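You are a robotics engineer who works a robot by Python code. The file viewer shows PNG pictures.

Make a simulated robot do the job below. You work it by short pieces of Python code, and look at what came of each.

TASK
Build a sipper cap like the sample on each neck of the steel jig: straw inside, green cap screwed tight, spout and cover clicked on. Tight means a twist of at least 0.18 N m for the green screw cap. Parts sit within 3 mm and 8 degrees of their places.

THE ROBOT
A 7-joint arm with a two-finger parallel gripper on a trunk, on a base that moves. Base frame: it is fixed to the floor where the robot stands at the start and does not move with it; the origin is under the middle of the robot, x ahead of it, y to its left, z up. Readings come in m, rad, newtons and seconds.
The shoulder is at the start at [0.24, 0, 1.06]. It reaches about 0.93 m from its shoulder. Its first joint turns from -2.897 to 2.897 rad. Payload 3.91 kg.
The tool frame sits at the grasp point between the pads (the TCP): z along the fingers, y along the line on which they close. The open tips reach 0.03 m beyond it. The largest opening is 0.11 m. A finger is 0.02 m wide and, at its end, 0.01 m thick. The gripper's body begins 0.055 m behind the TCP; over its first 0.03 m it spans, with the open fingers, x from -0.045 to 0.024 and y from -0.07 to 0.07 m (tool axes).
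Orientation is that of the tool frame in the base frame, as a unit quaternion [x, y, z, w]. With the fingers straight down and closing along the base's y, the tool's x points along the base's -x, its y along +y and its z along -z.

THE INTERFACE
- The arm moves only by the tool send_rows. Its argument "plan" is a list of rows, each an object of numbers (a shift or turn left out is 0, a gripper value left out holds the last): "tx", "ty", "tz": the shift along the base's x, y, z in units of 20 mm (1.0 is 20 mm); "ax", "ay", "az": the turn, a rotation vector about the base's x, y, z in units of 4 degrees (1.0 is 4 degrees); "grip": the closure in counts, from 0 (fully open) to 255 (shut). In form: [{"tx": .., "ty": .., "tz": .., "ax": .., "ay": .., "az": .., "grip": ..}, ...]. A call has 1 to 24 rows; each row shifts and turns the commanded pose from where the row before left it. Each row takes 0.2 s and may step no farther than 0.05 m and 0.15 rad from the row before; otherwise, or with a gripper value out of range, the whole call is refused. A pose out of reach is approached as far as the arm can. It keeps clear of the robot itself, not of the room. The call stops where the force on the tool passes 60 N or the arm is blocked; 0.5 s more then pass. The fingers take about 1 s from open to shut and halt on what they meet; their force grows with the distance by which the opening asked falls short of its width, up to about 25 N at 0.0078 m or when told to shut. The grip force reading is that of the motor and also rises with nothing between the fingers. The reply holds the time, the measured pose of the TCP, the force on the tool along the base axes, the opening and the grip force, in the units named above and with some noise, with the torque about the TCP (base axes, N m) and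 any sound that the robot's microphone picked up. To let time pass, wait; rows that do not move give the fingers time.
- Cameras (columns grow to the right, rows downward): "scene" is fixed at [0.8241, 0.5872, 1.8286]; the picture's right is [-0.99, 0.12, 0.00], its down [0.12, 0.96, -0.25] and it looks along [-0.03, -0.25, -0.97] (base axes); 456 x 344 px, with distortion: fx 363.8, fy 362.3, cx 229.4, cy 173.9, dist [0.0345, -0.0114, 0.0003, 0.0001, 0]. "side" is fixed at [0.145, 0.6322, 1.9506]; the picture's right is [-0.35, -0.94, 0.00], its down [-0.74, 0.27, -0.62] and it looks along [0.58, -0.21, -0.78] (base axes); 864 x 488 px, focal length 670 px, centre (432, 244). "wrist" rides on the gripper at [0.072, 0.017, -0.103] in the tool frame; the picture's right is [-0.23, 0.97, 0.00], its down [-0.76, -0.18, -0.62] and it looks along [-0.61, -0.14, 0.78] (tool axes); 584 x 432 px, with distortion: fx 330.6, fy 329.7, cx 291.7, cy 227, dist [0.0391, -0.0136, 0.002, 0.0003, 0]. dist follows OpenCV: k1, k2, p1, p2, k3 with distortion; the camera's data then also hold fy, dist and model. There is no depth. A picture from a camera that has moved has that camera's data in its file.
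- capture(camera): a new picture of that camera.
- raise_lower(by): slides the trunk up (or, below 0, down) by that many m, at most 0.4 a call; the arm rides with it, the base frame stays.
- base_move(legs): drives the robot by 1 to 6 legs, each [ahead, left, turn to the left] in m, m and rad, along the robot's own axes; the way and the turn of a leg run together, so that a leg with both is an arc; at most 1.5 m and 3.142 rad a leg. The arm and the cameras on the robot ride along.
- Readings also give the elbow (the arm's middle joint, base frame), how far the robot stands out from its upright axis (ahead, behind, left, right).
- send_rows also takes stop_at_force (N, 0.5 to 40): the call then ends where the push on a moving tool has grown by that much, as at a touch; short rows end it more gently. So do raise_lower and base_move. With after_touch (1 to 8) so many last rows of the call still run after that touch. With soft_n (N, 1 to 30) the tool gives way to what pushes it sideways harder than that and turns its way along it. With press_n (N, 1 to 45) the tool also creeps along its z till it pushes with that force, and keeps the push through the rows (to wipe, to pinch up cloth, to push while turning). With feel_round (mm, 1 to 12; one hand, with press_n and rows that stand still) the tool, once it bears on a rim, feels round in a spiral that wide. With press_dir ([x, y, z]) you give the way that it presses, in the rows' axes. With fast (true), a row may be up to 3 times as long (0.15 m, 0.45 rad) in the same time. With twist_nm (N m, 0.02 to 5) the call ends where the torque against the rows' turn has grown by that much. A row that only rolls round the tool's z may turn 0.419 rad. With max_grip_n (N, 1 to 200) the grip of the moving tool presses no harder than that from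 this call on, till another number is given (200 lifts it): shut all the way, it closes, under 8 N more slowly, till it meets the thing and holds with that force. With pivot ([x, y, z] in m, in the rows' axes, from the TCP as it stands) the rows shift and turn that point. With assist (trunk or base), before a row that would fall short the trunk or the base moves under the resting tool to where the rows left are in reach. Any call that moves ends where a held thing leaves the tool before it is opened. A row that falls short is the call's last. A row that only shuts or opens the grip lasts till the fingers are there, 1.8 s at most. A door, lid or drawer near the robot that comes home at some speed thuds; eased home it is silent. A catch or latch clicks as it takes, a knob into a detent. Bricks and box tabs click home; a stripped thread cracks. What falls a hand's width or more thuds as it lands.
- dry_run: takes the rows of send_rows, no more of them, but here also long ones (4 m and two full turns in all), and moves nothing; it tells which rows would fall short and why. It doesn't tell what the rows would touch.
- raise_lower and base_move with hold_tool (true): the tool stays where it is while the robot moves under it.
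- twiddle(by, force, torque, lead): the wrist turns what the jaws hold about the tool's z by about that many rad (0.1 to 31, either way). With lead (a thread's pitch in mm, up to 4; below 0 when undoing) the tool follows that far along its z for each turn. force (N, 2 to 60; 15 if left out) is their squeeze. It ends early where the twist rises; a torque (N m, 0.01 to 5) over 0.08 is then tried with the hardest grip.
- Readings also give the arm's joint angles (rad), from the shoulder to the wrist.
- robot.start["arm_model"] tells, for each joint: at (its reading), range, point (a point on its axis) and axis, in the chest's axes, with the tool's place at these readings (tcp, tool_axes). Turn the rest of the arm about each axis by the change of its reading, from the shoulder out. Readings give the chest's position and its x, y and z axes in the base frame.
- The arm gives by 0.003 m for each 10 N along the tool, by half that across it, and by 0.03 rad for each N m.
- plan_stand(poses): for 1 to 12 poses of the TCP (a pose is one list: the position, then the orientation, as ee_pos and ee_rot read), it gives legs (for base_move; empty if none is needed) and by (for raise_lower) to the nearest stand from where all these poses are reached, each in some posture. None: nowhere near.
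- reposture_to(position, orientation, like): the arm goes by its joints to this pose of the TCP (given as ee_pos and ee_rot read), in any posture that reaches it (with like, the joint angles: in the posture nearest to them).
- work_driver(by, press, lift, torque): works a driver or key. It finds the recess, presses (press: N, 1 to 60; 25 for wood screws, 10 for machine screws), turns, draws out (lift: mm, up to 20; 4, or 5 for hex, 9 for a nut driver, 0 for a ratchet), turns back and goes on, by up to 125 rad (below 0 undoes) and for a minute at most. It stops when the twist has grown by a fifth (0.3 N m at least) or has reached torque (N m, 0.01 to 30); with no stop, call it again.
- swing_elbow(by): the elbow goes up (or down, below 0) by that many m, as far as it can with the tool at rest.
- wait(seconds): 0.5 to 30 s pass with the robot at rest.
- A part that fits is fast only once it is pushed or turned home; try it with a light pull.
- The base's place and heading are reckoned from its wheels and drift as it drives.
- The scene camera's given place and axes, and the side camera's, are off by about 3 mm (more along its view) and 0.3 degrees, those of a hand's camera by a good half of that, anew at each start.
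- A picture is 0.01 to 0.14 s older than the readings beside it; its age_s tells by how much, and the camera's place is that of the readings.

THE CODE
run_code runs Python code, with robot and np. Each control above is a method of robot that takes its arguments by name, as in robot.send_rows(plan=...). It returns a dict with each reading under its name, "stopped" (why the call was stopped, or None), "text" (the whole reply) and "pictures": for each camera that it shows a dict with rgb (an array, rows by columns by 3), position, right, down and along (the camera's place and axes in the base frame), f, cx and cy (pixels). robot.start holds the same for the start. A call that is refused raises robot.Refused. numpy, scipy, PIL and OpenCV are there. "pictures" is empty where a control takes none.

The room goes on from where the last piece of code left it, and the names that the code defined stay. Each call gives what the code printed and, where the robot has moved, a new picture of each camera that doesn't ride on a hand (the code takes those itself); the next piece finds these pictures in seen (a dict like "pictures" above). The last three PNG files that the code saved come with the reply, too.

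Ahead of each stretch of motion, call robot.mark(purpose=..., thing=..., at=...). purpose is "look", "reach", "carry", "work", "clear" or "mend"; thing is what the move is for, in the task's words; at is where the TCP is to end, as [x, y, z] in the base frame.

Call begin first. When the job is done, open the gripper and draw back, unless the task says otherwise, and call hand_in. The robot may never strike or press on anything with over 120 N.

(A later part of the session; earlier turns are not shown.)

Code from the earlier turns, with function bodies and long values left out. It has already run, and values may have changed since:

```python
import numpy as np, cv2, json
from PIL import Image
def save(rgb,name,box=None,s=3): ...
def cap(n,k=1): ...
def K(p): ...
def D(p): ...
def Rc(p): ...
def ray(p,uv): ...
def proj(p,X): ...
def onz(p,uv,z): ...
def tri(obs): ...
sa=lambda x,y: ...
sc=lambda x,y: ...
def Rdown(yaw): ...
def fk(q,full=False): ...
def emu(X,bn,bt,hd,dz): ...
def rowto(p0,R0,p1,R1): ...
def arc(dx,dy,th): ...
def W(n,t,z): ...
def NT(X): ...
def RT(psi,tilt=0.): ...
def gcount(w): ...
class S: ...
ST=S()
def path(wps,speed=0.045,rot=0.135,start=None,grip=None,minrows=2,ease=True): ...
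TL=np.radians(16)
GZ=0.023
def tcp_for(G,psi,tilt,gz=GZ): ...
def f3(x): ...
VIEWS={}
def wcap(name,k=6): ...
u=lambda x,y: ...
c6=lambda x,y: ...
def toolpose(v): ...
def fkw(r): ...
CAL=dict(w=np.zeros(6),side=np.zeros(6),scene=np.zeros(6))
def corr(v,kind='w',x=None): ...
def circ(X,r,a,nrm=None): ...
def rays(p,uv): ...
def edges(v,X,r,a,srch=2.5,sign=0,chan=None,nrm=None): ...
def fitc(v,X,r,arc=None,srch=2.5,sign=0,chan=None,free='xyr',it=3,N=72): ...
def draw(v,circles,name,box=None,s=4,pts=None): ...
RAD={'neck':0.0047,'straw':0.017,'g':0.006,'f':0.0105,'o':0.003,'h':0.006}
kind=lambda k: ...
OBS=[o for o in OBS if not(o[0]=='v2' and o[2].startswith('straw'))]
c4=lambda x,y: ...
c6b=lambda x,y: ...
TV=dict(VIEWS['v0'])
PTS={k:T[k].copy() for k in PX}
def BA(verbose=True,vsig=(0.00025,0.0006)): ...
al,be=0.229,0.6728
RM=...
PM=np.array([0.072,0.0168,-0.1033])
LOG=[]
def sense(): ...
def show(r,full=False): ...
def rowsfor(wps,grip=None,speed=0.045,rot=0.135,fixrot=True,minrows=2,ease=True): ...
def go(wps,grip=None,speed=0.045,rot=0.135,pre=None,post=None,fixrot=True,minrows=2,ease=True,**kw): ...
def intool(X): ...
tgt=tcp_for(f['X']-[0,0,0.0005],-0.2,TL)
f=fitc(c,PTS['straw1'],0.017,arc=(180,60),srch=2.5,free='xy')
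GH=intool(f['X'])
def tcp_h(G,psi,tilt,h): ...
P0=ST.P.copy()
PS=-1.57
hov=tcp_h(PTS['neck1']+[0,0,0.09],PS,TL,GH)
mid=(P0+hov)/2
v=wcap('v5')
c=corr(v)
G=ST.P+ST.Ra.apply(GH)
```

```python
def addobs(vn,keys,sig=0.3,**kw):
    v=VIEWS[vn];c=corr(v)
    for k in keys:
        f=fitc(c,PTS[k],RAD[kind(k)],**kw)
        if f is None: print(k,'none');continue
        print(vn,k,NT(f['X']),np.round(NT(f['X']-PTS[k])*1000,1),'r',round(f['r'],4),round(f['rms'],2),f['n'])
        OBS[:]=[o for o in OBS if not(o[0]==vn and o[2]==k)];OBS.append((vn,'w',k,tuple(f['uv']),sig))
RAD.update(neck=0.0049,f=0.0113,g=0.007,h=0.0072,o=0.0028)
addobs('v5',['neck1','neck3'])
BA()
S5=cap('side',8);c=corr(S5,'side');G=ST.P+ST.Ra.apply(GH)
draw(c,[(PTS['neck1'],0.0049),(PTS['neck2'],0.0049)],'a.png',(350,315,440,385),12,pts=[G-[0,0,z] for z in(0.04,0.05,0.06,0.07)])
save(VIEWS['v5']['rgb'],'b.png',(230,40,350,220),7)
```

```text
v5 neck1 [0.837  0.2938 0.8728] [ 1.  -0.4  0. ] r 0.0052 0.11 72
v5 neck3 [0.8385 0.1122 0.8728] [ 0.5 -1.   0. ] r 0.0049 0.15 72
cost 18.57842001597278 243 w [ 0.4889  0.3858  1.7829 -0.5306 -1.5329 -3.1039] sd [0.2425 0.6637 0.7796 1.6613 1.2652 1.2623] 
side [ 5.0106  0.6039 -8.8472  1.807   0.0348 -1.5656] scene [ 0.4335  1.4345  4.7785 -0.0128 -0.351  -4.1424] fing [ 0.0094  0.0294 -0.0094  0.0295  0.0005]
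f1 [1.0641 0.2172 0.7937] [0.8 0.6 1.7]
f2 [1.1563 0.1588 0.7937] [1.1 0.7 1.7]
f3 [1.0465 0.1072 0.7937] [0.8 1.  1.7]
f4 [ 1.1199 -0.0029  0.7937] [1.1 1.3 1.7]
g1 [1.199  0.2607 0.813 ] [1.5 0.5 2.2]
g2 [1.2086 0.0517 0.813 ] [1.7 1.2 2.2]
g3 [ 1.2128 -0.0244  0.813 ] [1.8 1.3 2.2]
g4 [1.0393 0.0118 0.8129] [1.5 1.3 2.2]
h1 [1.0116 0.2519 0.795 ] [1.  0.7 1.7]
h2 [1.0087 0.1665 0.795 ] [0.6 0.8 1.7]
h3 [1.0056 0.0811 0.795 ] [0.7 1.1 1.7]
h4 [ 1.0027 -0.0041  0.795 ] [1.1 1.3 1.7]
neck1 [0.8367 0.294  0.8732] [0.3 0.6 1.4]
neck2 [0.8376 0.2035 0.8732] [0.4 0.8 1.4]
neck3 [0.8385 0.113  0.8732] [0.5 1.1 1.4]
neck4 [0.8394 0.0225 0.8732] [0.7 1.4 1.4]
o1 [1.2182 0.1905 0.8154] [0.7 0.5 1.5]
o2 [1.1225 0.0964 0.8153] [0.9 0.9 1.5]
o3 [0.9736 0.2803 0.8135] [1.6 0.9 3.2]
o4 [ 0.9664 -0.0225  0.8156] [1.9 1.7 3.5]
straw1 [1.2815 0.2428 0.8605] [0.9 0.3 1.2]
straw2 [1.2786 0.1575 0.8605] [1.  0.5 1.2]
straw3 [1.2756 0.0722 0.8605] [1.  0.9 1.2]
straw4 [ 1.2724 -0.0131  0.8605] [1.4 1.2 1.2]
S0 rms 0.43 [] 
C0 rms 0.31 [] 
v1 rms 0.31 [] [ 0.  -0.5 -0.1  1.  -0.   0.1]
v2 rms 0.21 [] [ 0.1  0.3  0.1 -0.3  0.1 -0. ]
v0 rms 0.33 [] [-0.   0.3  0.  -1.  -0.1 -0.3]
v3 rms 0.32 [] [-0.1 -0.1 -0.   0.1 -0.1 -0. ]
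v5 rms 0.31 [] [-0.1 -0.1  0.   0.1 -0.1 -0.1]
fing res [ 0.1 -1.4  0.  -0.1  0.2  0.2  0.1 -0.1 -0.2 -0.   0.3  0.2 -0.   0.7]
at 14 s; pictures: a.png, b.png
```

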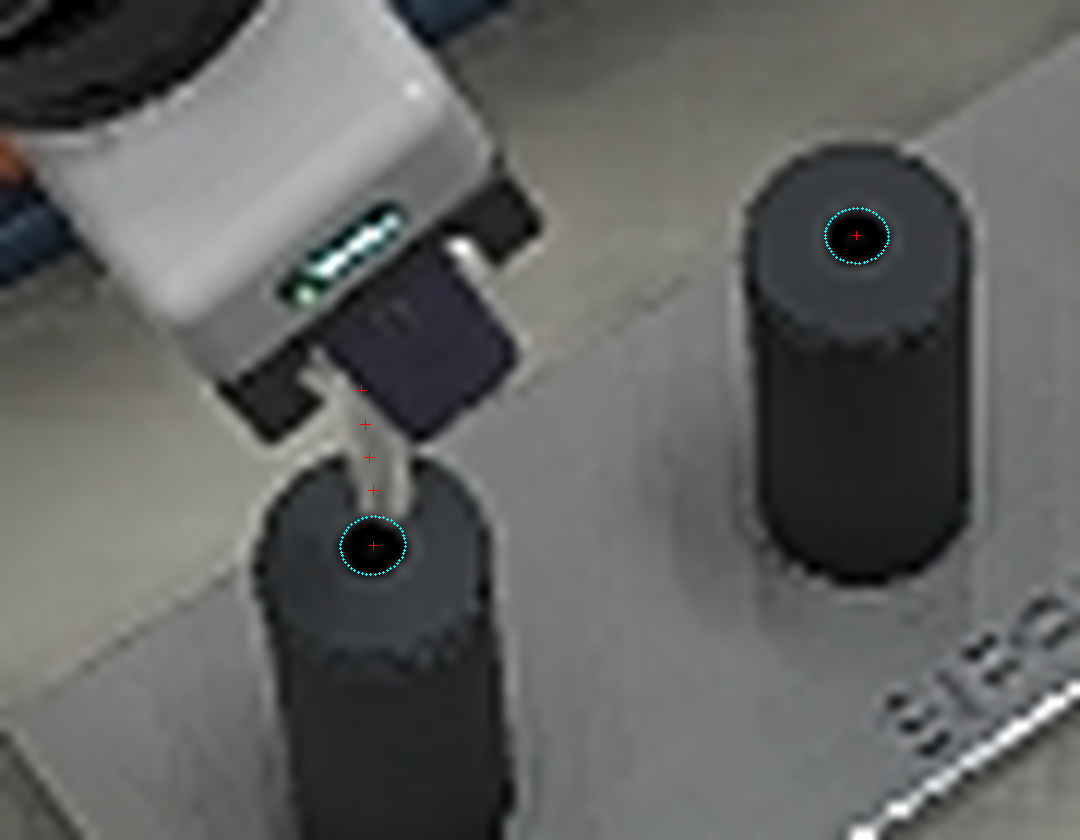

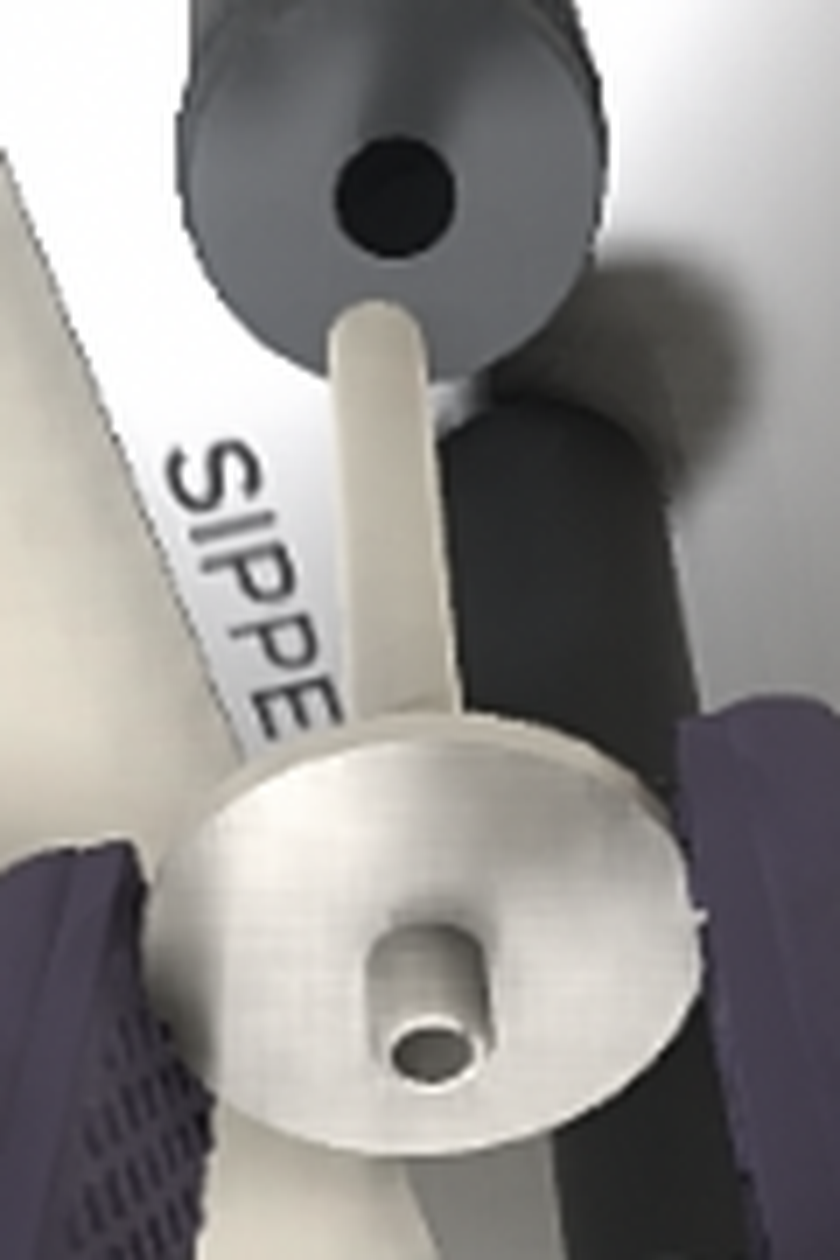

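```python
c=corr(VIEWS['v5']);cs_=corr(S5,'side')
ft=fitc(c,G-[0,0,0.069],0.0037,arc=(0,80),srch=1.5);print('tip',NT(ft['X']),ft['r'],ft['uv'],ft['rms'])
ff=fitc(c,G,0.0172,arc=(180,70),srch=1.5,free='xy');print('flange',NT(ff['X']),NT(G),ff['rms'])
ff2=fitc(c,G,0.0172,arc=[(180,70),(0,50)],srch=1.2,sign=-1);print('flange2',NT(ff2['X']),ff2['r'],ff2['rms'])
for L in(0.064,0.066,0.068,0.07,0.072):
    X=onz(c,ft['uv'],G[2]-L);print(L,NT(X),proj(cs_,X)[0])
im=S5['rgb'].mean(2)
for y in range(351,359): print(y,np.round(im[y,376:388]).astype(int))
for zf in (0.8595,0.8605,0.8615):
  print(zf,[round(fitc(corr(VIEWS[vn]),onz(corr(VIEWS[vn]),[o[3] for o in OBS if o[0]==vn and o[2]==k][0],zf),0.0172,arc=(180,100),srch=1.5)['r'],5) for vn,k in[('v1','straw1'),('v2','straw1'),('v2','straw2'),('v3','straw1')]])
```

```text
tip [0.8343 0.2937 0.8936] 0.0037373918797245762 [283.124   88.9522] 0.012797871218953486
flange [0.8347 0.2934 0.9626] [0.8348 0.2938 0.9626] 0.16968069576027034
flange2 [0.8347 0.2933 0.9626] 0.017109291181275466 0.132879630933448
0.064 [0.8349 0.2967 0.8986] [379.0553 354.5861]
0.066 [0.8346 0.2955 0.8966] [379.7536 354.8767]
0.068 [0.8344 0.2943 0.8946] [380.4497 355.1664]
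0.07 [0.8342 0.2931 0.8926] [381.1436 355.4552]
0.072 [0.834  0.2919 0.8906] [381.8353 355.743 ]
351 [155 149 158 128 110 108 131 110  28  33 100 133]
352 [163 174 124 147 114 108 118 131 102 159 146 132]
353 [108  42  38 112 116 109 113 141  37  43  91 141]
354 [ 49  54  50 101 120 110 112 158  42  48  46  70]
355 [ 61  60  53  70 125 102 108 147  82  51  56  52]
356 [ 60  60  58  48 132  90 116 143  79  53  59  58]
357 [ 59  57  60  58 115  90 109 132  48  55  60  61]
358 [60 60 68 48 22 33 73 65 56 60 62 61]
0.8595 [np.float64(0.01716), np.float64(0.01734), np.float64(0.01735), np.float64(0.01743)]
0.8605 [np.float64(0.01708), np.float64(0.01722), np.float64(0.01722), np.float64(0.01726)]
0.8615 [np.float64(0.01701), np.float64(0.01709), np.float64(0.01709), np.float64(0.01708)]
at 14 s; pictures: none, as the robot has not moved
```

```python
LS=0.0708
TIP=intool(onz(c,ft['uv'],G[2]-LS));print(TIP)
r=go([(tcp_h(PTS['neck1']+[0,0,0.004],PS,TL,TIP),PS,TL)],speed=0.008,fixrot=True)
def strawlook(vn,i,name='a.png'):
    v=wcap(vn);c=corr(v);tip=ST.P+ST.Ra.apply(TIP);nk=PTS['neck%d'%i]
    fh=fitc(c,nk,0.0051,arc=(0,100),srch=1.5);ft=fitc(c,tip,0.0037,arc=(0,80),srch=1.5,free='xy')
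    print('hole',NT(fh['X']),round(fh['r'],4),'tip',NT(ft['X']),'pred',NT(tip),'tip-hole',np.round(NT(ft['X']-fh['X'])*1000,1))
    q=proj(c,nk)[0];a=draw(c,[(fh['X'],fh['r']),(ft['X'],0.0037)],None,(q[0]-40,q[1]-40,q[0]+40,q[1]+50),8)
    cs_=corr(cap('side',6),'side');q=proj(cs_,nk)[0];b=draw(cs_,[(nk,0.005)],None,(q[0]-22,q[1]-25,q[0]+23,q[1]+20),16,pts=[ft['X']])
    Image.fromarray(np.hstack([a[:720],b[:720]])).save(name);return fh,ft
fh,ft=strawlook('v6',1)
```

```text
[ 0.0178 -0.0008  0.0916]
t 14.7 ntz [0.8375 0.3023 0.9694] err mm [-0.1  0.2 -0.7] rot [-0.15 -0.25  0.01] F [ 0.2  0.5 -0.4] T [-0.01 -0.04  0.01] w 0.033 gf 12.2 elb [ 0.85 -0.    1.2 ] stop None
    joint angles: [0.567, 1.948, -1.422, 2.258, -1.154, 1.724, 0.127]
    joints allow a turn about the tool's z of: [2.967, -3.142]
hole [0.8359 0.2933 0.8732] 0.0052 tip [0.837  0.2941 0.8765] pred [0.8371 0.294  0.8765] tip-hole [1.1 0.8 3.3]
at 15 s; pictures: scene, side, a.png
```

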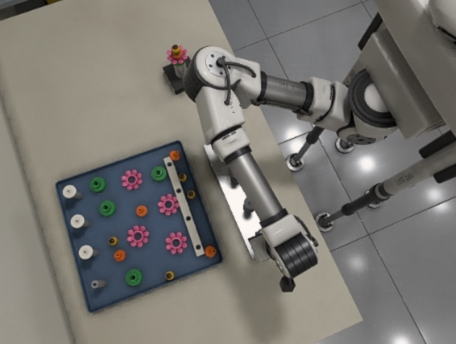

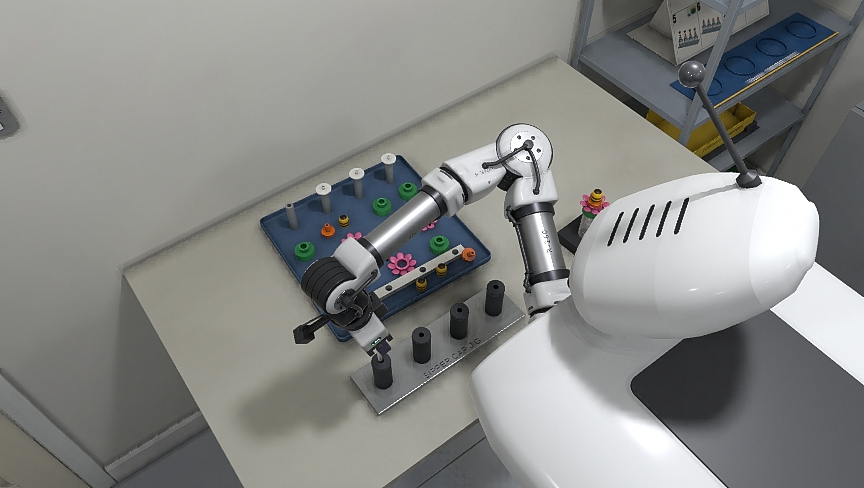

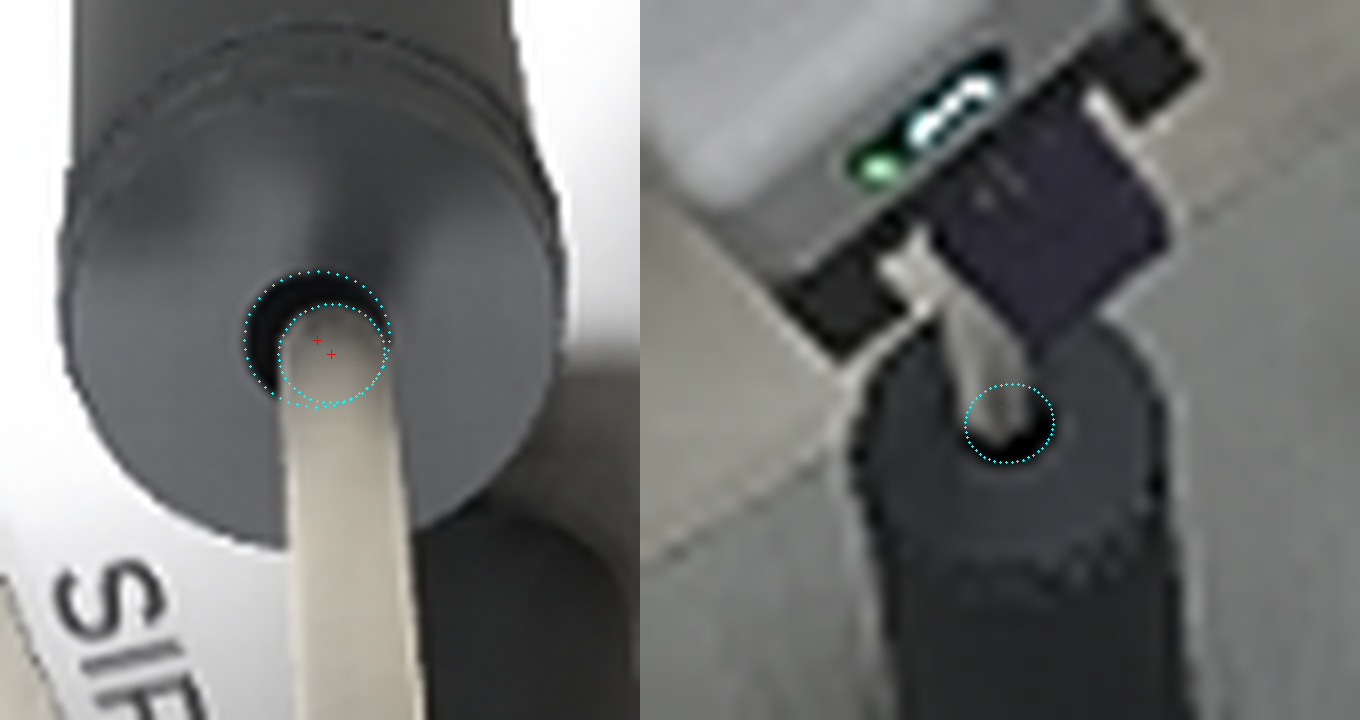

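```python
OBS.append(('v6','w','neck1',tuple(fh['uv']),0.3))
d=fh['X']-ft['X'];d[2]=0
P1=ST.P+d*1.4+[0,0,-0.001]
G=ST.P+ST.Ra.apply(GH)
P2=ST.P+(fh['X']+[0,0,0.0115]-G);P2[:2]+=0.4*d[:2]
print(NT(P1-ST.P),NT(P2-ST.P))
rows=[rowto(ST.P,ST.Ra,P1,ST.Ra),rowto(P1,ST.Ra,P1-[0,0,0.002],ST.Ra)]
pp=P1-[0,0,0.002]
for k in range(12): rows.append(rowto(pp,ST.Ra,pp+(P2-pp)/12,ST.Ra))
r=robot.send_rows(plan=rows,stop_at_force=3);ST.p=P2;show(r)
v=wcap('v7');c=corr(v);draw(c,[(PTS['neck1'],0.0051),(ST.P+ST.Ra.apply(GH),0.017)],'a.png',(170,70,430,270),5)
```

```text
[-0.0015 -0.0011 -0.001 ] [-0.0016 -0.0027 -0.0626]
t 17.9 ntz [0.8362 0.3013 0.9074] err mm [0.3 1.6 0.6] rot [-0.13 -0.23  0.06] F [1.2 0.1 0.3] T [-0.    0.03  0.01] w 0.033 gf 12.1 elb [0.86 0.   1.17] stop None
    joint angles: [0.538, 1.881, -1.578, 2.307, -1.297, 1.637, 0.173]
    joints allow a turn about the tool's z of: [2.793, -3.142]
at 18 s; pictures: scene, side, a.png
```

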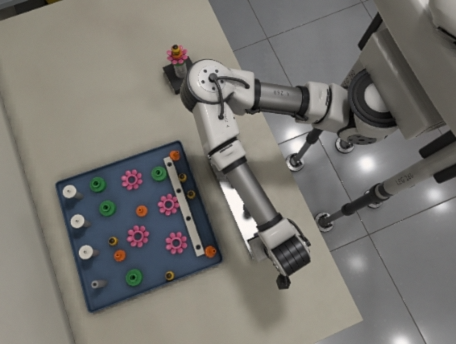

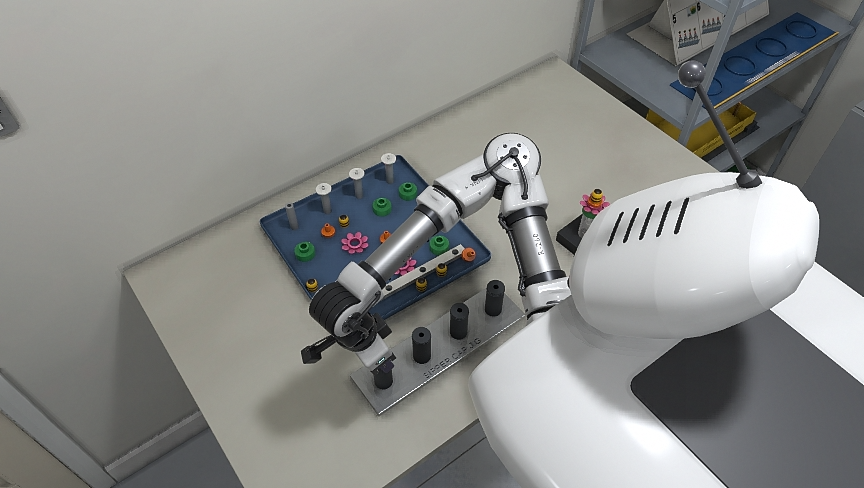

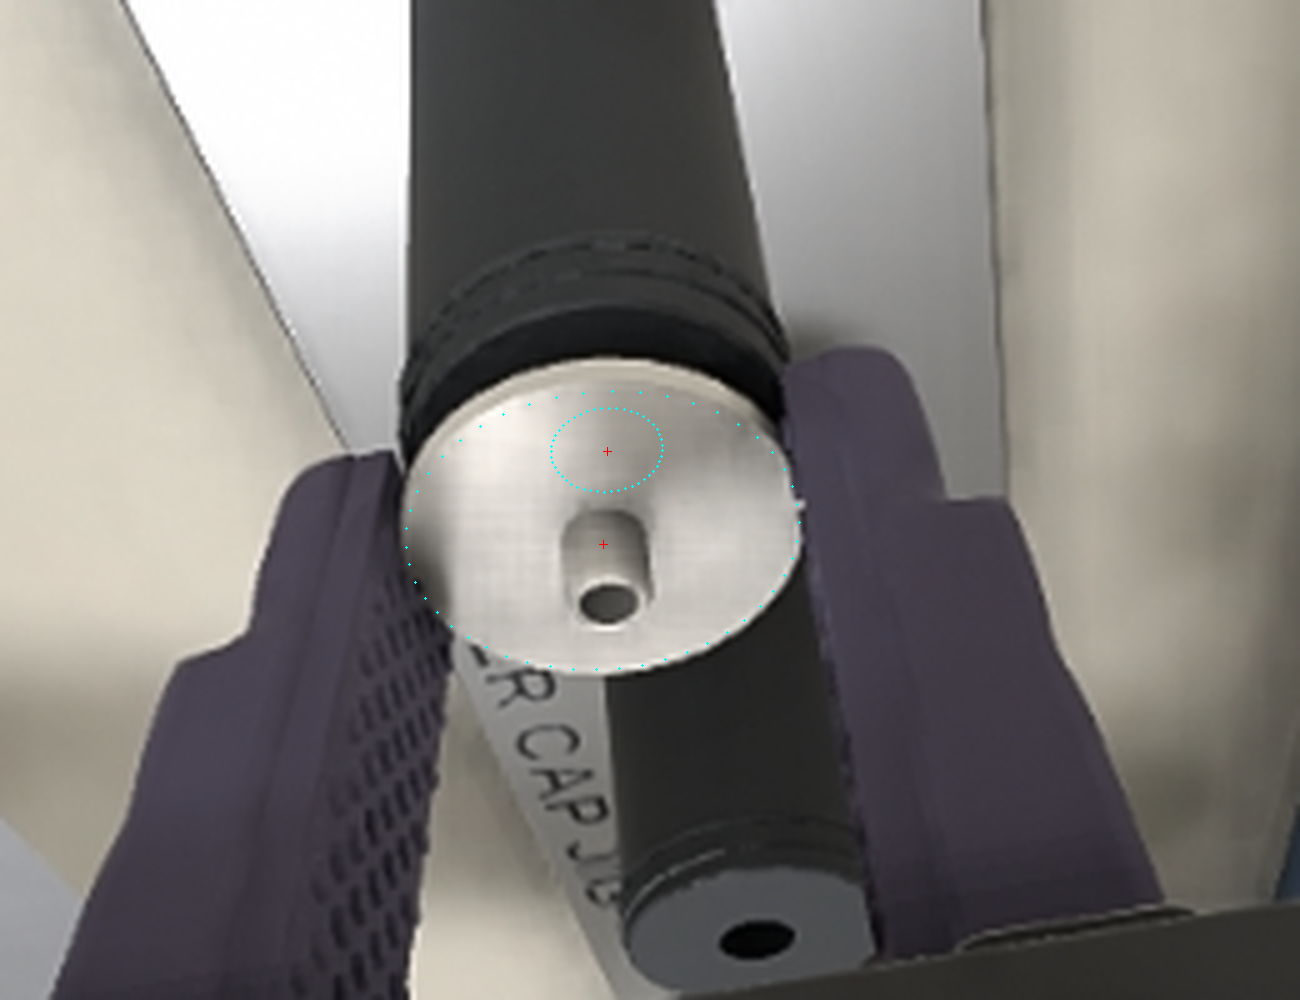

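```python
addobs('v7',['neck2'])
robot.mark(purpose='clear',thing='straw',at=f3(ST.P+[0,0,0.03]))
r=robot.send_rows(plan=[{'grip':gcount(0.052)}]);show(r)
v=wcap('v8');c=corr(v);a=draw(c,[(PTS['neck1']+[0,0,0.002],0.017)],None,(200,70,400,230),4)
f=fitc(c,PTS['neck1']+[0,0,0.002],0.017,arc=(180,100),srch=3,free='xyz');print('flange',NT(f['X']),f['rms'])
def tostraw(i,psi):
    s=PTS['straw%d'%i];P0=ST.P.copy();hov=tcp_for(s+W(-0.003,0,0.022),psi,TL)
    robot.mark(purpose='reach',thing='straw',at=f3(tcp_for(s,psi,TL)))
    mid=(P0+hov)/2;mid[2]=0.95
    go([(P0+[0,0,0.022],ST.psi,TL),(mid,(ST.psi+psi)/2,TL),(hov+W(-0.02,0,0.02),psi,TL),(hov,psi,TL)])
    vn='hs%d'%i;v=wcap(vn);c=corr(v);f=fitc(c,s,0.0172,arc=(180,110),srch=3);print('straw',NT(f['X']),f['r'],f['rms'],f['n'])
    OBS.append((vn,'w','straw%d'%i,tuple(f['uv']),0.4))
    return f,draw(c,[(f['X'],f['r'])],None,(200,70,400,230),4)
f,b=tostraw(2,-0.3)
Image.fromarray(np.hstack([a,b])).save('a.png')
```

```text
v7 neck2 [0.837  0.2017 0.8732] [-0.6 -1.8  0. ] r 0.0051 0.17 72
t 18.7 ntz [0.836  0.3012 0.9075] err mm [0.1 1.6 0.7] rot [-0.13 -0.23  0.07] F [0.7 0.9 0.5] T [ 0.01  0.01 -0.02] w 0.052 gf 0.0 elb [0.86 0.   1.17] stop None
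    mean force: [0.01, 0.15, 0.09]
    joint angles: [0.538, 1.881, -1.578, 2.307, -1.297, 1.637, 0.173]
    joints allow a turn about the tool's z of: [2.793, -3.142]
flange [0.8361 0.2968 0.8787] 0.12691718140169825
t 21.8 ntz [1.2709 0.1575 0.9046] err mm [ 1.4 -1.9  0.1] rot [-0.29 -0.11 -0.17] F [ 0.2 -0.1 -0.8] T [-0.02 -0.    0.  ] w 0.052 gf 0.0 elb [0.89 0.02 1.09] stop None
    joint angles: [0.454, 1.667, -1.627, 0.986, -1.674, 1.393, -2.288]
    joints allow a turn about the tool's z of: [5.236, -0.698]
straw [1.2809 0.1567 0.8605] 0.01748943126128499 0.14619794670077754 41
at 22 s; pictures: scene, side, a.png
```

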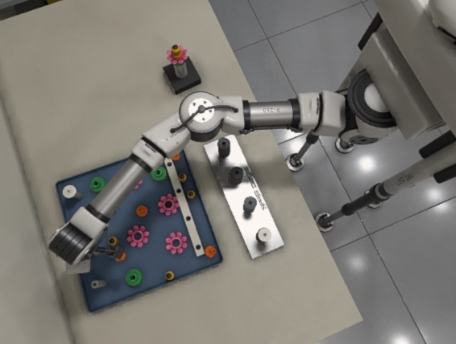

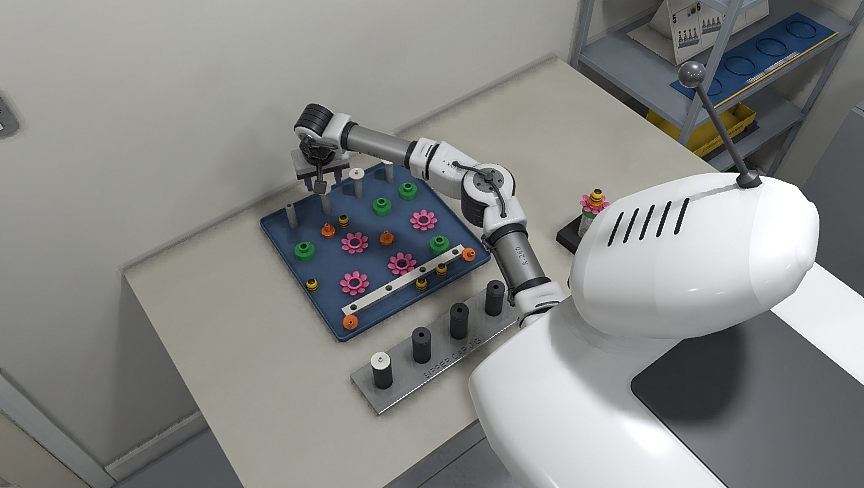

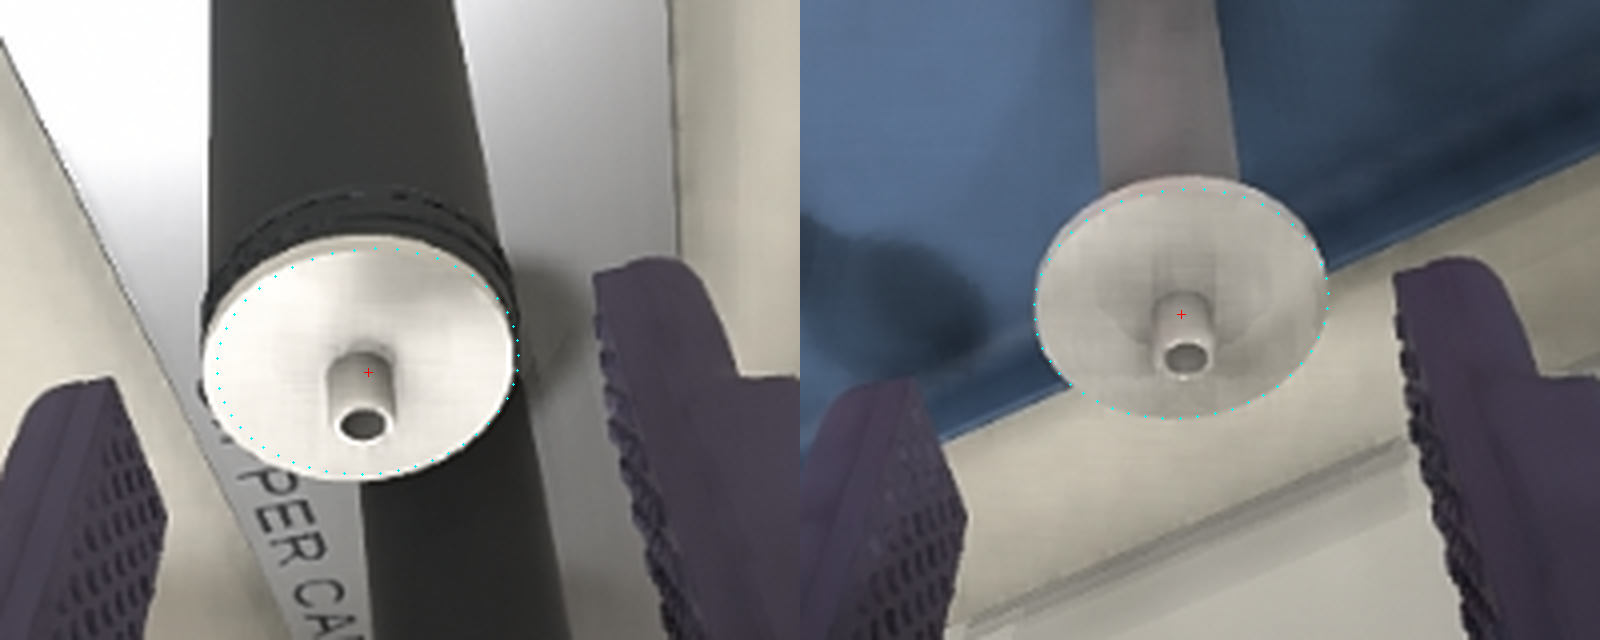

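```python
BA(False,vsig=(0.0004,0.0012));print(CAL['w']*1000,[NT(PTS[k]) for k in('straw2','neck1','neck2')])
def pickstraw(i,psi):
    global GH,TIP
    c=corr(VIEWS['hs%d'%i]);f=fitc(c,PTS['straw%d'%i],0.0172,arc=(180,110),srch=3)
    X=onz(c,f['uv'],0.8612)
    go([(tcp_for(X-[0,0,0.0012],psi,TL,0.0245),psi,TL)],speed=0.012,post=[{'tz':0},{'grip':255}],max_grip_n=12)
    v=wcap('gs%d'%i);c=corr(v);f=fitc(c,X,0.0171,arc=(180,60),srch=3,free='xy');GH=intool(f['X']);print('GH',GH,f['rms'])
    return draw(c,[(f['X'],f['r'])],None,(200,70,400,230),4)
def carrystraw(i,psi):
    global TIP
    P0=ST.P.copy();nk=PTS['neck%d'%i];hov=tcp_h(nk+[0,0,0.078],PS,TL,GH)
    robot.mark(purpose='carry',thing='straw',at=f3(tcp_h(nk+[0,0,0.01],PS,TL,GH)))
    mid=(P0+hov)/2;mid[2]=hov[2]+0.018
    go([(P0+[0,0,0.04],psi,TL),(P0+[0,0,0.078],psi,TL),(mid,(psi+PS)/2,TL),(hov+W(0.015,0,0.008),PS,TL),(hov,PS,TL)],speed=0.04)
    v=wcap('cs%d'%i);c=corr(v);G=ST.P+ST.Ra.apply(GH)
    ft=fitc(c,G-[0,0,LS],0.0037,arc=(0,80),srch=4);TIP=intool(ft['X']);print('tip-G',np.round(NT(ft['X']-G)*1000,1),ft['r'],ft['rms'])
    return strawlook('cs%d'%i,i,'b.png')
a=pickstraw(2,-0.3);Image.fromarray(a).save('a.png')
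assert 0.031<ST.r['gripper_width']<0.035
fh,ft=carrystraw(2,-0.3)
```

```text
[ 0.3707  0.2605  1.4159 -1.4869 -0.8847 -2.7072] [array([1.2791, 0.1573, 0.8607]), array([0.8365, 0.2946, 0.8747]), array([0.8374, 0.2043, 0.8747])]
t 24.5 ntz [1.2723 0.1607 0.8842] err mm [-1.5  1.7  0.7] rot [0.31 0.12 0.44] F [0.1 0.1 0.5] T [ 0.   -0.02  0.  ] w 0.033 gf 12.6 elb [0.89 0.03 1.08] stop None
    mean force: [0.04, 0.04, -0.08]
    joint angles: [0.447, 1.637, -1.635, 0.972, -1.679, 1.365, -2.3]
    joints allow a turn about the tool's z of: [5.411, -0.698]
GH [-0.0012 -0.0006  0.0243] 0.1898671422116745
t 27.9 ntz [0.8381 0.2146 0.9742] err mm [ 0.2  2.4 -1.5] rot [-0.03  0.24 -0.44] F [0.3 0.1 0.8] T [0.01 0.03 0.02] w 0.033 gf 11.8 elb [ 0.78 -0.08  1.22] stop None
    joint angles: [0.897, 1.993, -1.361, 2.384, -1.147, 1.682, -0.065]
    joints allow a turn about the tool's z of: [3.142, -2.967]
tip-G [  0.5   1.3 -70.8] 0.004957785918629883 0.10241347945898807
Traceback (most recent call last):
  File "code27", line 21, in <module>
    fh,ft=carrystraw(2,-0.3)
          ~~~~~~~~~~^^^^^^^^
  File "code27", line 18, in carrystraw
    return strawlook('cs%d'%i,i,'b.png')
  File "code24", line 8, in strawlook
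    print('hole',NT(fh['X']),round(fh['r'],4),'tip',NT(ft['X']),'pred',NT(tip),'tip-hole',np.round(NT(ft['X']-fh['X'])*1000,1))
                                                       ~~^^^^^
TypeError: 'NoneType' object is not subscriptable
at 28 s; pictures: scene, side, a.png
```

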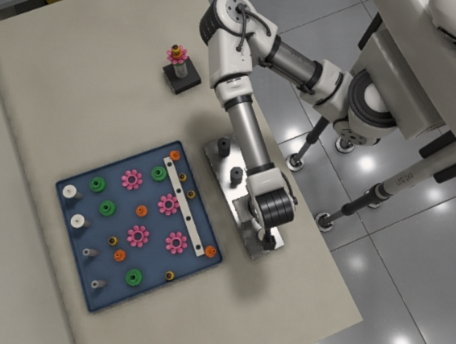

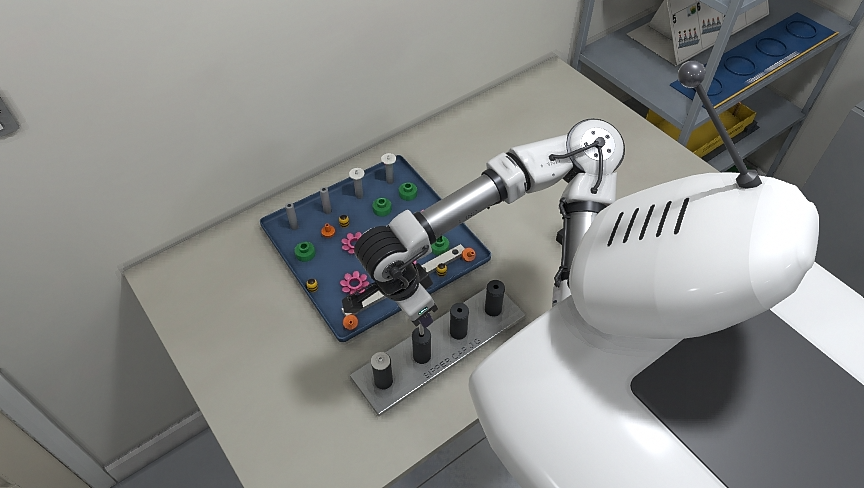

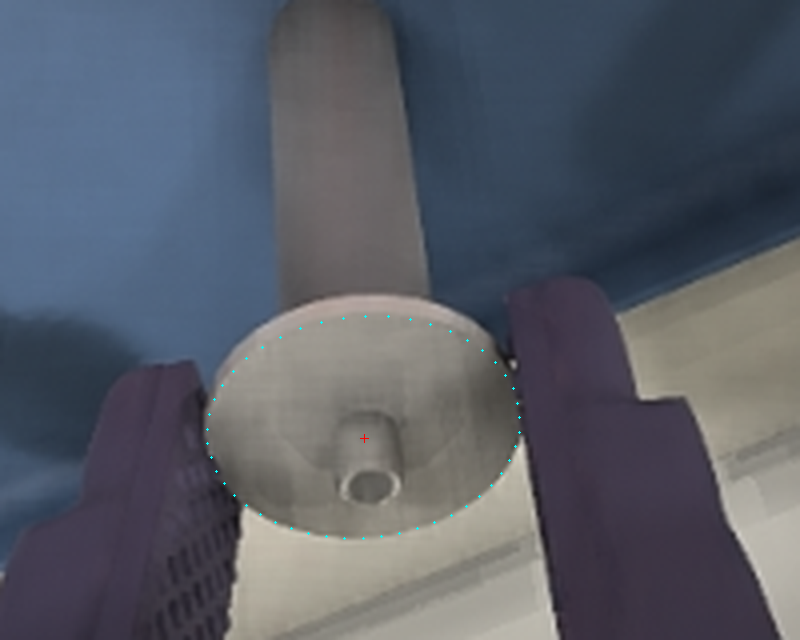

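```python
v=VIEWS['cs2'];c=corr(v);G=ST.P+ST.Ra.apply(GH);nk=PTS['neck2']
a=draw(c,[(nk,0.0051),(G,0.017),(G-[0,0,LS],0.0037)],None,(230,40,350,220),5)
cs_=corr(cap('side',6),'side');q=proj(cs_,nk)[0];b=draw(cs_,[(nk,0.005)],None,(q[0]-22,q[1]-30,q[0]+23,q[1]+15),20,pts=[G-[0,0,z] for z in(0.05,0.06,LS)])
Image.fromarray(np.hstack([a[:900],b[:900]])).save('a.png')
```

```text
at 28 s; pictures: a.png
```

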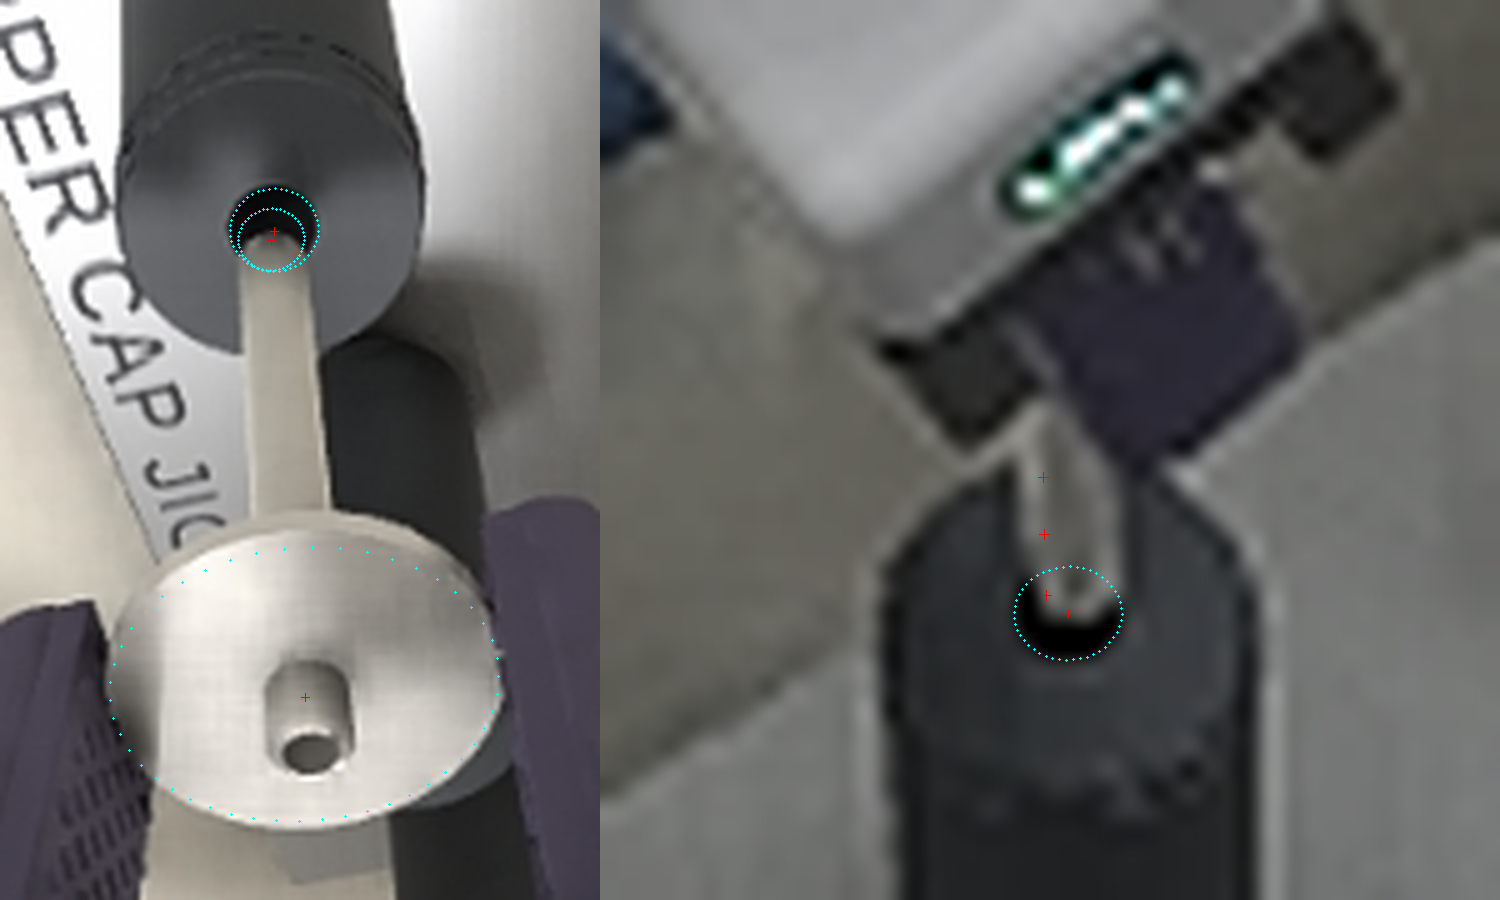

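```python
def strawlook(vn,i,name='a.png',new=False):
    global TIP
    v=wcap(vn) if new else VIEWS[vn];c=corr(v);G=ST.P+ST.Ra.apply(GH);nk=PTS['neck%d'%i]
    fh=fitc(c,nk,0.0051,arc=(0,80),srch=3,sign=1,free='xy')
    best=None
    for dt in(-0.004,-0.002,0,0.002):
        ft=fitc(c,G-W(0,-dt,LS),0.0037,arc=(0,75),srch=2.5,sign=-1,free='xy')
        if ft and (best is None or ft['n']-20*ft['rms']>best['n']-20*best['rms']): best=ft
    ft=best;TIP=intool(ft['X'])
    print('hole',NT(fh['X']),'tip',NT(ft['X']),ft['n'],round(ft['rms'],2),'tip-G',np.round(NT(ft['X']-G)*1000,1),'tip-hole',np.round(NT(ft['X']-fh['X'])*1000,1))
    q=proj(c,nk)[0];a=draw(c,[(fh['X'],fh['r']),(ft['X'],0.0037)],None,(q[0]-40,q[1]-40,q[0]+40,q[1]+50),8)
    cs_=corr(cap('side',6),'side');q=proj(cs_,nk)[0];b=draw(cs_,[(nk,0.005)],None,(q[0]-22,q[1]-25,q[0]+23,q[1]+20),16,pts=[ft['X']-fh['X']+nk])
    Image.fromarray(np.hstack([a[:720],b[:720]])).save(name)
    OBS[:]=[o for o in OBS if not(o[0]==vn and o[2]=='neck%d'%i)];OBS.append((vn,'w','neck%d'%i,tuple(fh['uv']),0.3))
    return fh,ft
fh,ft=strawlook('cs2',2)
```

```text
hole [0.8373 0.2047 0.8747] tip [0.8368 0.204  0.8804] 30 0.1 tip-G [ -0.6  -2.7 -70.8] tip-hole [-0.5 -0.7  5.7]
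at 28 s; pictures: a.png
```

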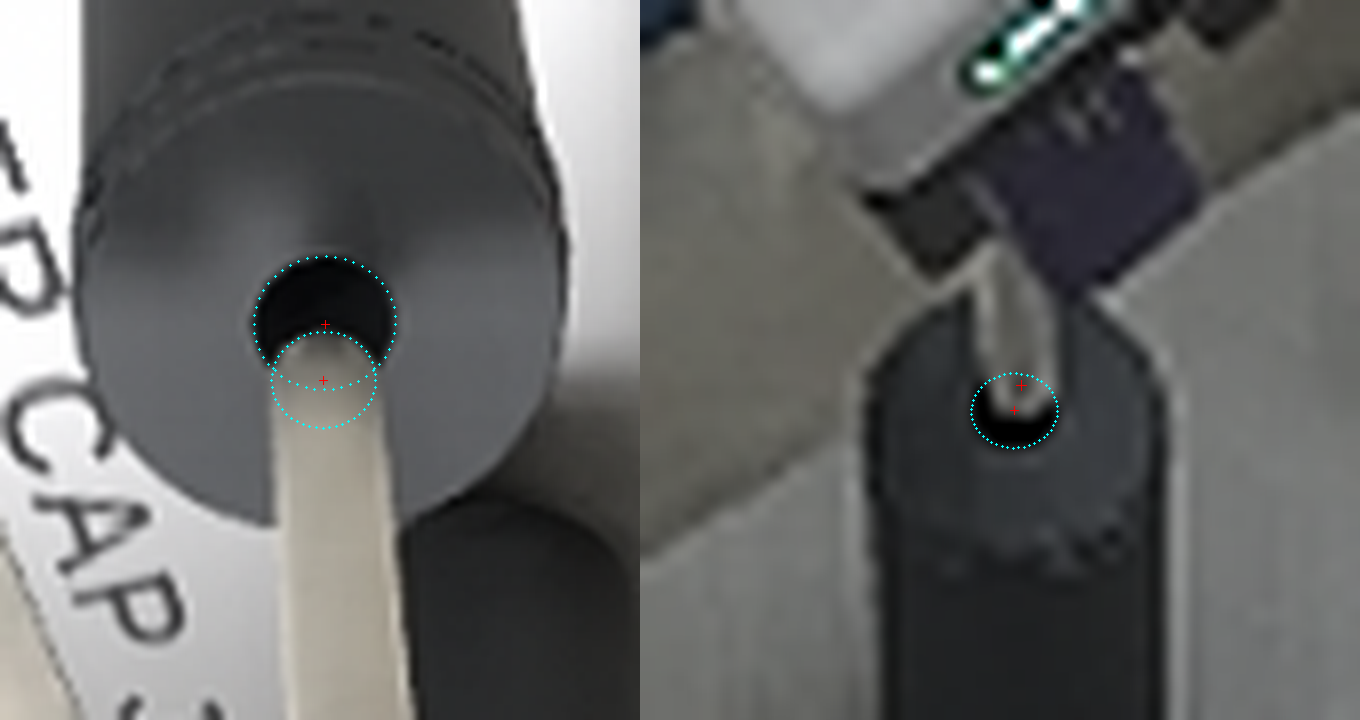

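```python
def insertstraw(i,fh,ft,gain=1.2):
    d=fh['X']-ft['X'];gap=-d[2];d[2]=0
    P1=ST.P+d*gain+[0,0,-max(gap-0.003,0.0005)];G=ST.P+ST.Ra.apply(GH)
    P2=ST.P+(fh['X']+[0,0,0.0103]-G)
    rows=[rowto(ST.P,ST.Ra,P1,ST.Ra),rowto(P1,ST.Ra,P1-[0,0,0.003],ST.Ra)];pp=P1-[0,0,0.003]
    for k in range(12): rows.append(rowto(pp,ST.Ra,pp+(P2-pp)/12,ST.Ra))
    r=robot.send_rows(plan=rows,stop_at_force=3);ST.p=P2;show(r)
    v=wcap('is%d'%i);c=corr(v);G=ST.P+ST.Ra.apply(GH)
    f=fitc(c,G,0.0171,arc=(180,60),srch=3,free='xy');print('flange shift',np.round(NT(f['X']-G)*1000,1))
    draw(c,[(G,0.017)],'a.png',(170,50,430,270),4);return r
r=insertstraw(2,fh,ft)
```

```text
t 31.1 ntz [0.8388 0.2119 0.9093] err mm [ 0.7 -0.7  1.3] rot [-0.06  0.25 -0.43] F [ 0.5  0.2 -0.5] T [0.01 0.01 0.  ] w 0.033 gf 12.2 elb [ 0.8  -0.08  1.19] stop None
    joint angles: [0.855, 1.93, -1.55, 2.431, -1.314, 1.593, -0.016]
    joints allow a turn about the tool's z of: [2.967, -2.967]
flange shift [ 0.1 -0.5  0. ]
at 31 s; pictures: scene, side, a.png
```

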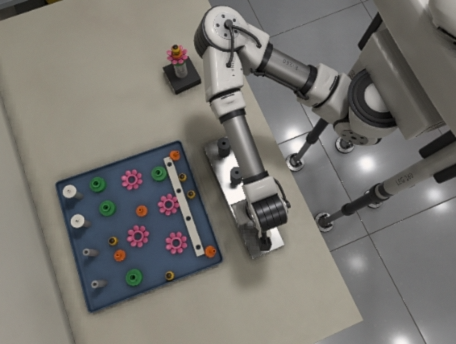

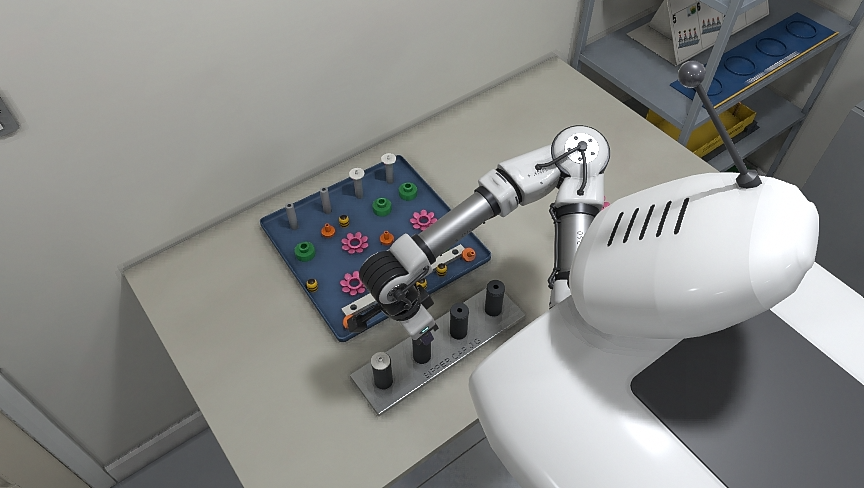

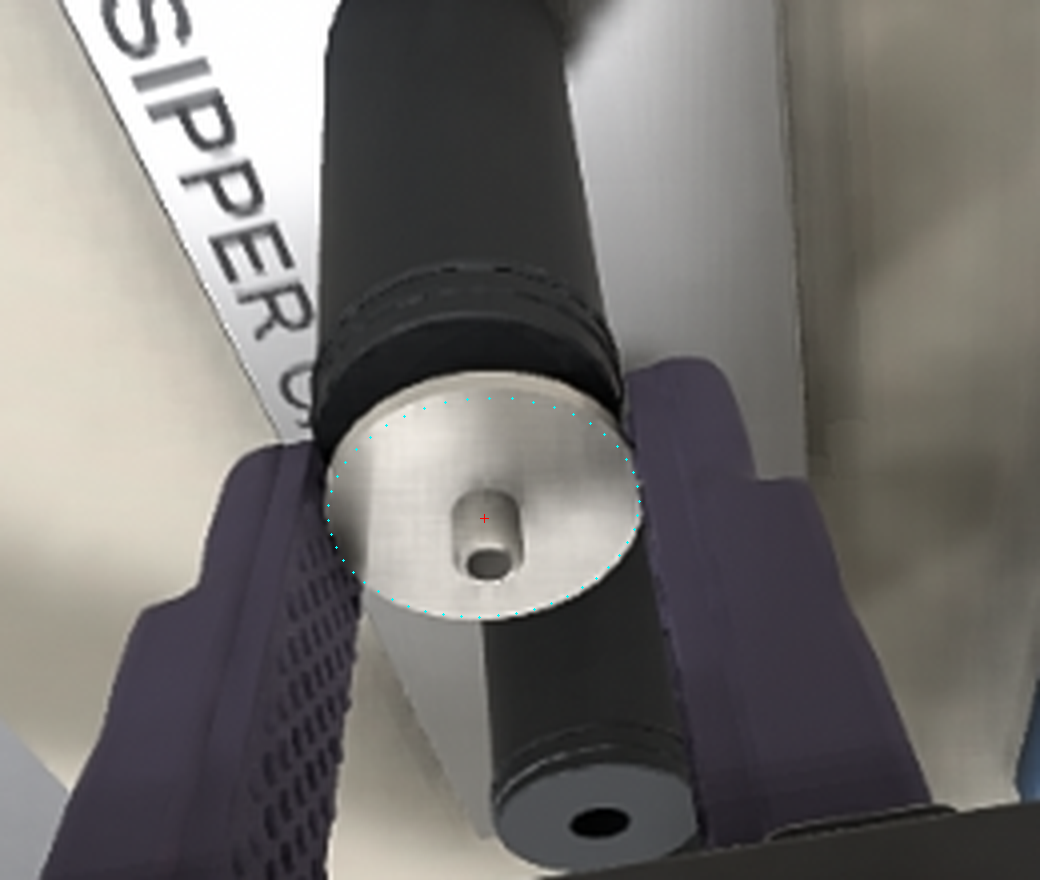

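```python
addobs('is2',['neck3'])
def release_straw(i):
    robot.mark(purpose='clear',thing='straw',at=f3(ST.P+[0,0,0.022]))
    r=robot.send_rows(plan=[{'grip':gcount(0.052)}]);show(r)
    v=wcap('rs%d'%i);c=corr(v);nk=PTS['neck%d'%i]
    f=fitc(c,nk+[0,0,0.002],0.0171,arc=(180,100),srch=3,free='xy');print('seated flange',np.round(NT(f['X']-nk)*1000,1),f['rms'])
    return draw(c,[(nk+[0,0,0.002],0.017)],None,(200,70,400,230),4)
def carrystraw(i,psi):
    P0=ST.P.copy();nk=PTS['neck%d'%i];hov=tcp_h(nk+W(0,0.0015,0.078),PS,TL,GH)
    robot.mark(purpose='carry',thing='straw',at=f3(tcp_h(nk+[0,0,0.01],PS,TL,GH)))
    mid=(P0+hov)/2;mid[2]=hov[2]+0.018
    go([(P0+[0,0,0.04],psi,TL),(P0+[0,0,0.078],psi,TL),(mid,(psi+PS)/2,TL),(hov+W(0.015,0,0.008),PS,TL),(hov,PS,TL)],speed=0.04)
    return strawlook('cs%d'%i,i,'b.png',True)
a=release_straw(2)
f,b=tostraw(3,-0.38)
assert f['rms']<0.3 and np.linalg.norm(f['X']-PTS['straw3'])<0.005
c_=pickstraw(3,-0.38);Image.fromarray(np.hstack([a,c_])).save('a.png')
assert 0.031<ST.r['gripper_width']<0.035
fh,ft=carrystraw(3,-0.38)
```

```text
is2 neck3 [0.838  0.1149 0.8747] [-0.2  0.8  0. ] r 0.0049 0.12 72
t 31.9 ntz [0.8387 0.2119 0.9094] err mm [ 0.7 -0.7  1.4] rot [-0.04  0.24 -0.43] F [-0.6 -0.2 -1. ] T [-0.04 -0.02  0.  ] w 0.0521 gf 0.0 elb [ 0.8  -0.08  1.19] stop None
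    mean force: [0.16, 0.06, 0.11]
    joint angles: [0.855, 1.93, -1.55, 2.431, -1.314, 1.592, -0.016]
    joints allow a turn about the tool's z of: [2.967, -2.967]
seated flange [0.9 0.7 2. ] 0.14538017926979585
t 35.1 ntz [1.2667 0.0723 0.9061] err mm [-0.4 -2.1  1.2] rot [-0.12  0.04  0.16] F [ 0.2 -0.1  0.5] T [0.02 0.03 0.03] w 0.0521 gf 0.1 elb [ 0.87 -0.02  1.09] stop None
    joint angles: [0.578, 1.677, -1.637, 0.986, -1.646, 1.379, -2.337]
    joints allow a turn about the tool's z of: [5.411, -0.524]
straw [1.2771 0.0723 0.8607] 0.01743333502125674 0.15068967416389967 41
t 37.7 ntz [1.2691 0.0766 0.881 ] err mm [-1.3  1.6 -2.5] rot [ 0.46 -0.19  0.07] F [-0.2 -1.5 -0.6] T [ 0.01  0.03 -0.01] w 0.0334 gf 12.5 elb [ 0.87 -0.01  1.08] stop None
    mean force: [-0.14, -0.16, 0.08]
    joint angles: [0.565, 1.644, -1.653, 0.97, -1.66, 1.342, -2.334]
    joints allow a turn about the tool's z of: [5.411, -0.524]
Traceback (most recent call last):
  File "code31", line 18, in <module>
    c_=pickstraw(3,-0.38);Image.fromarray(np.hstack([a,c_])).save('a.png')
  File "code27", line 8, in pickstraw
    v=wcap('gs%d'%i);c=corr(v);f=fitc(c,X,0.0171,arc=(180,60),srch=3,free='xy');GH=intool(f['X']);print('GH',GH,f['rms'])
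                                                                                          ~^^^^^
TypeError: 'NoneType' object is not subscriptable
at 38 s; pictures: scene, side
```

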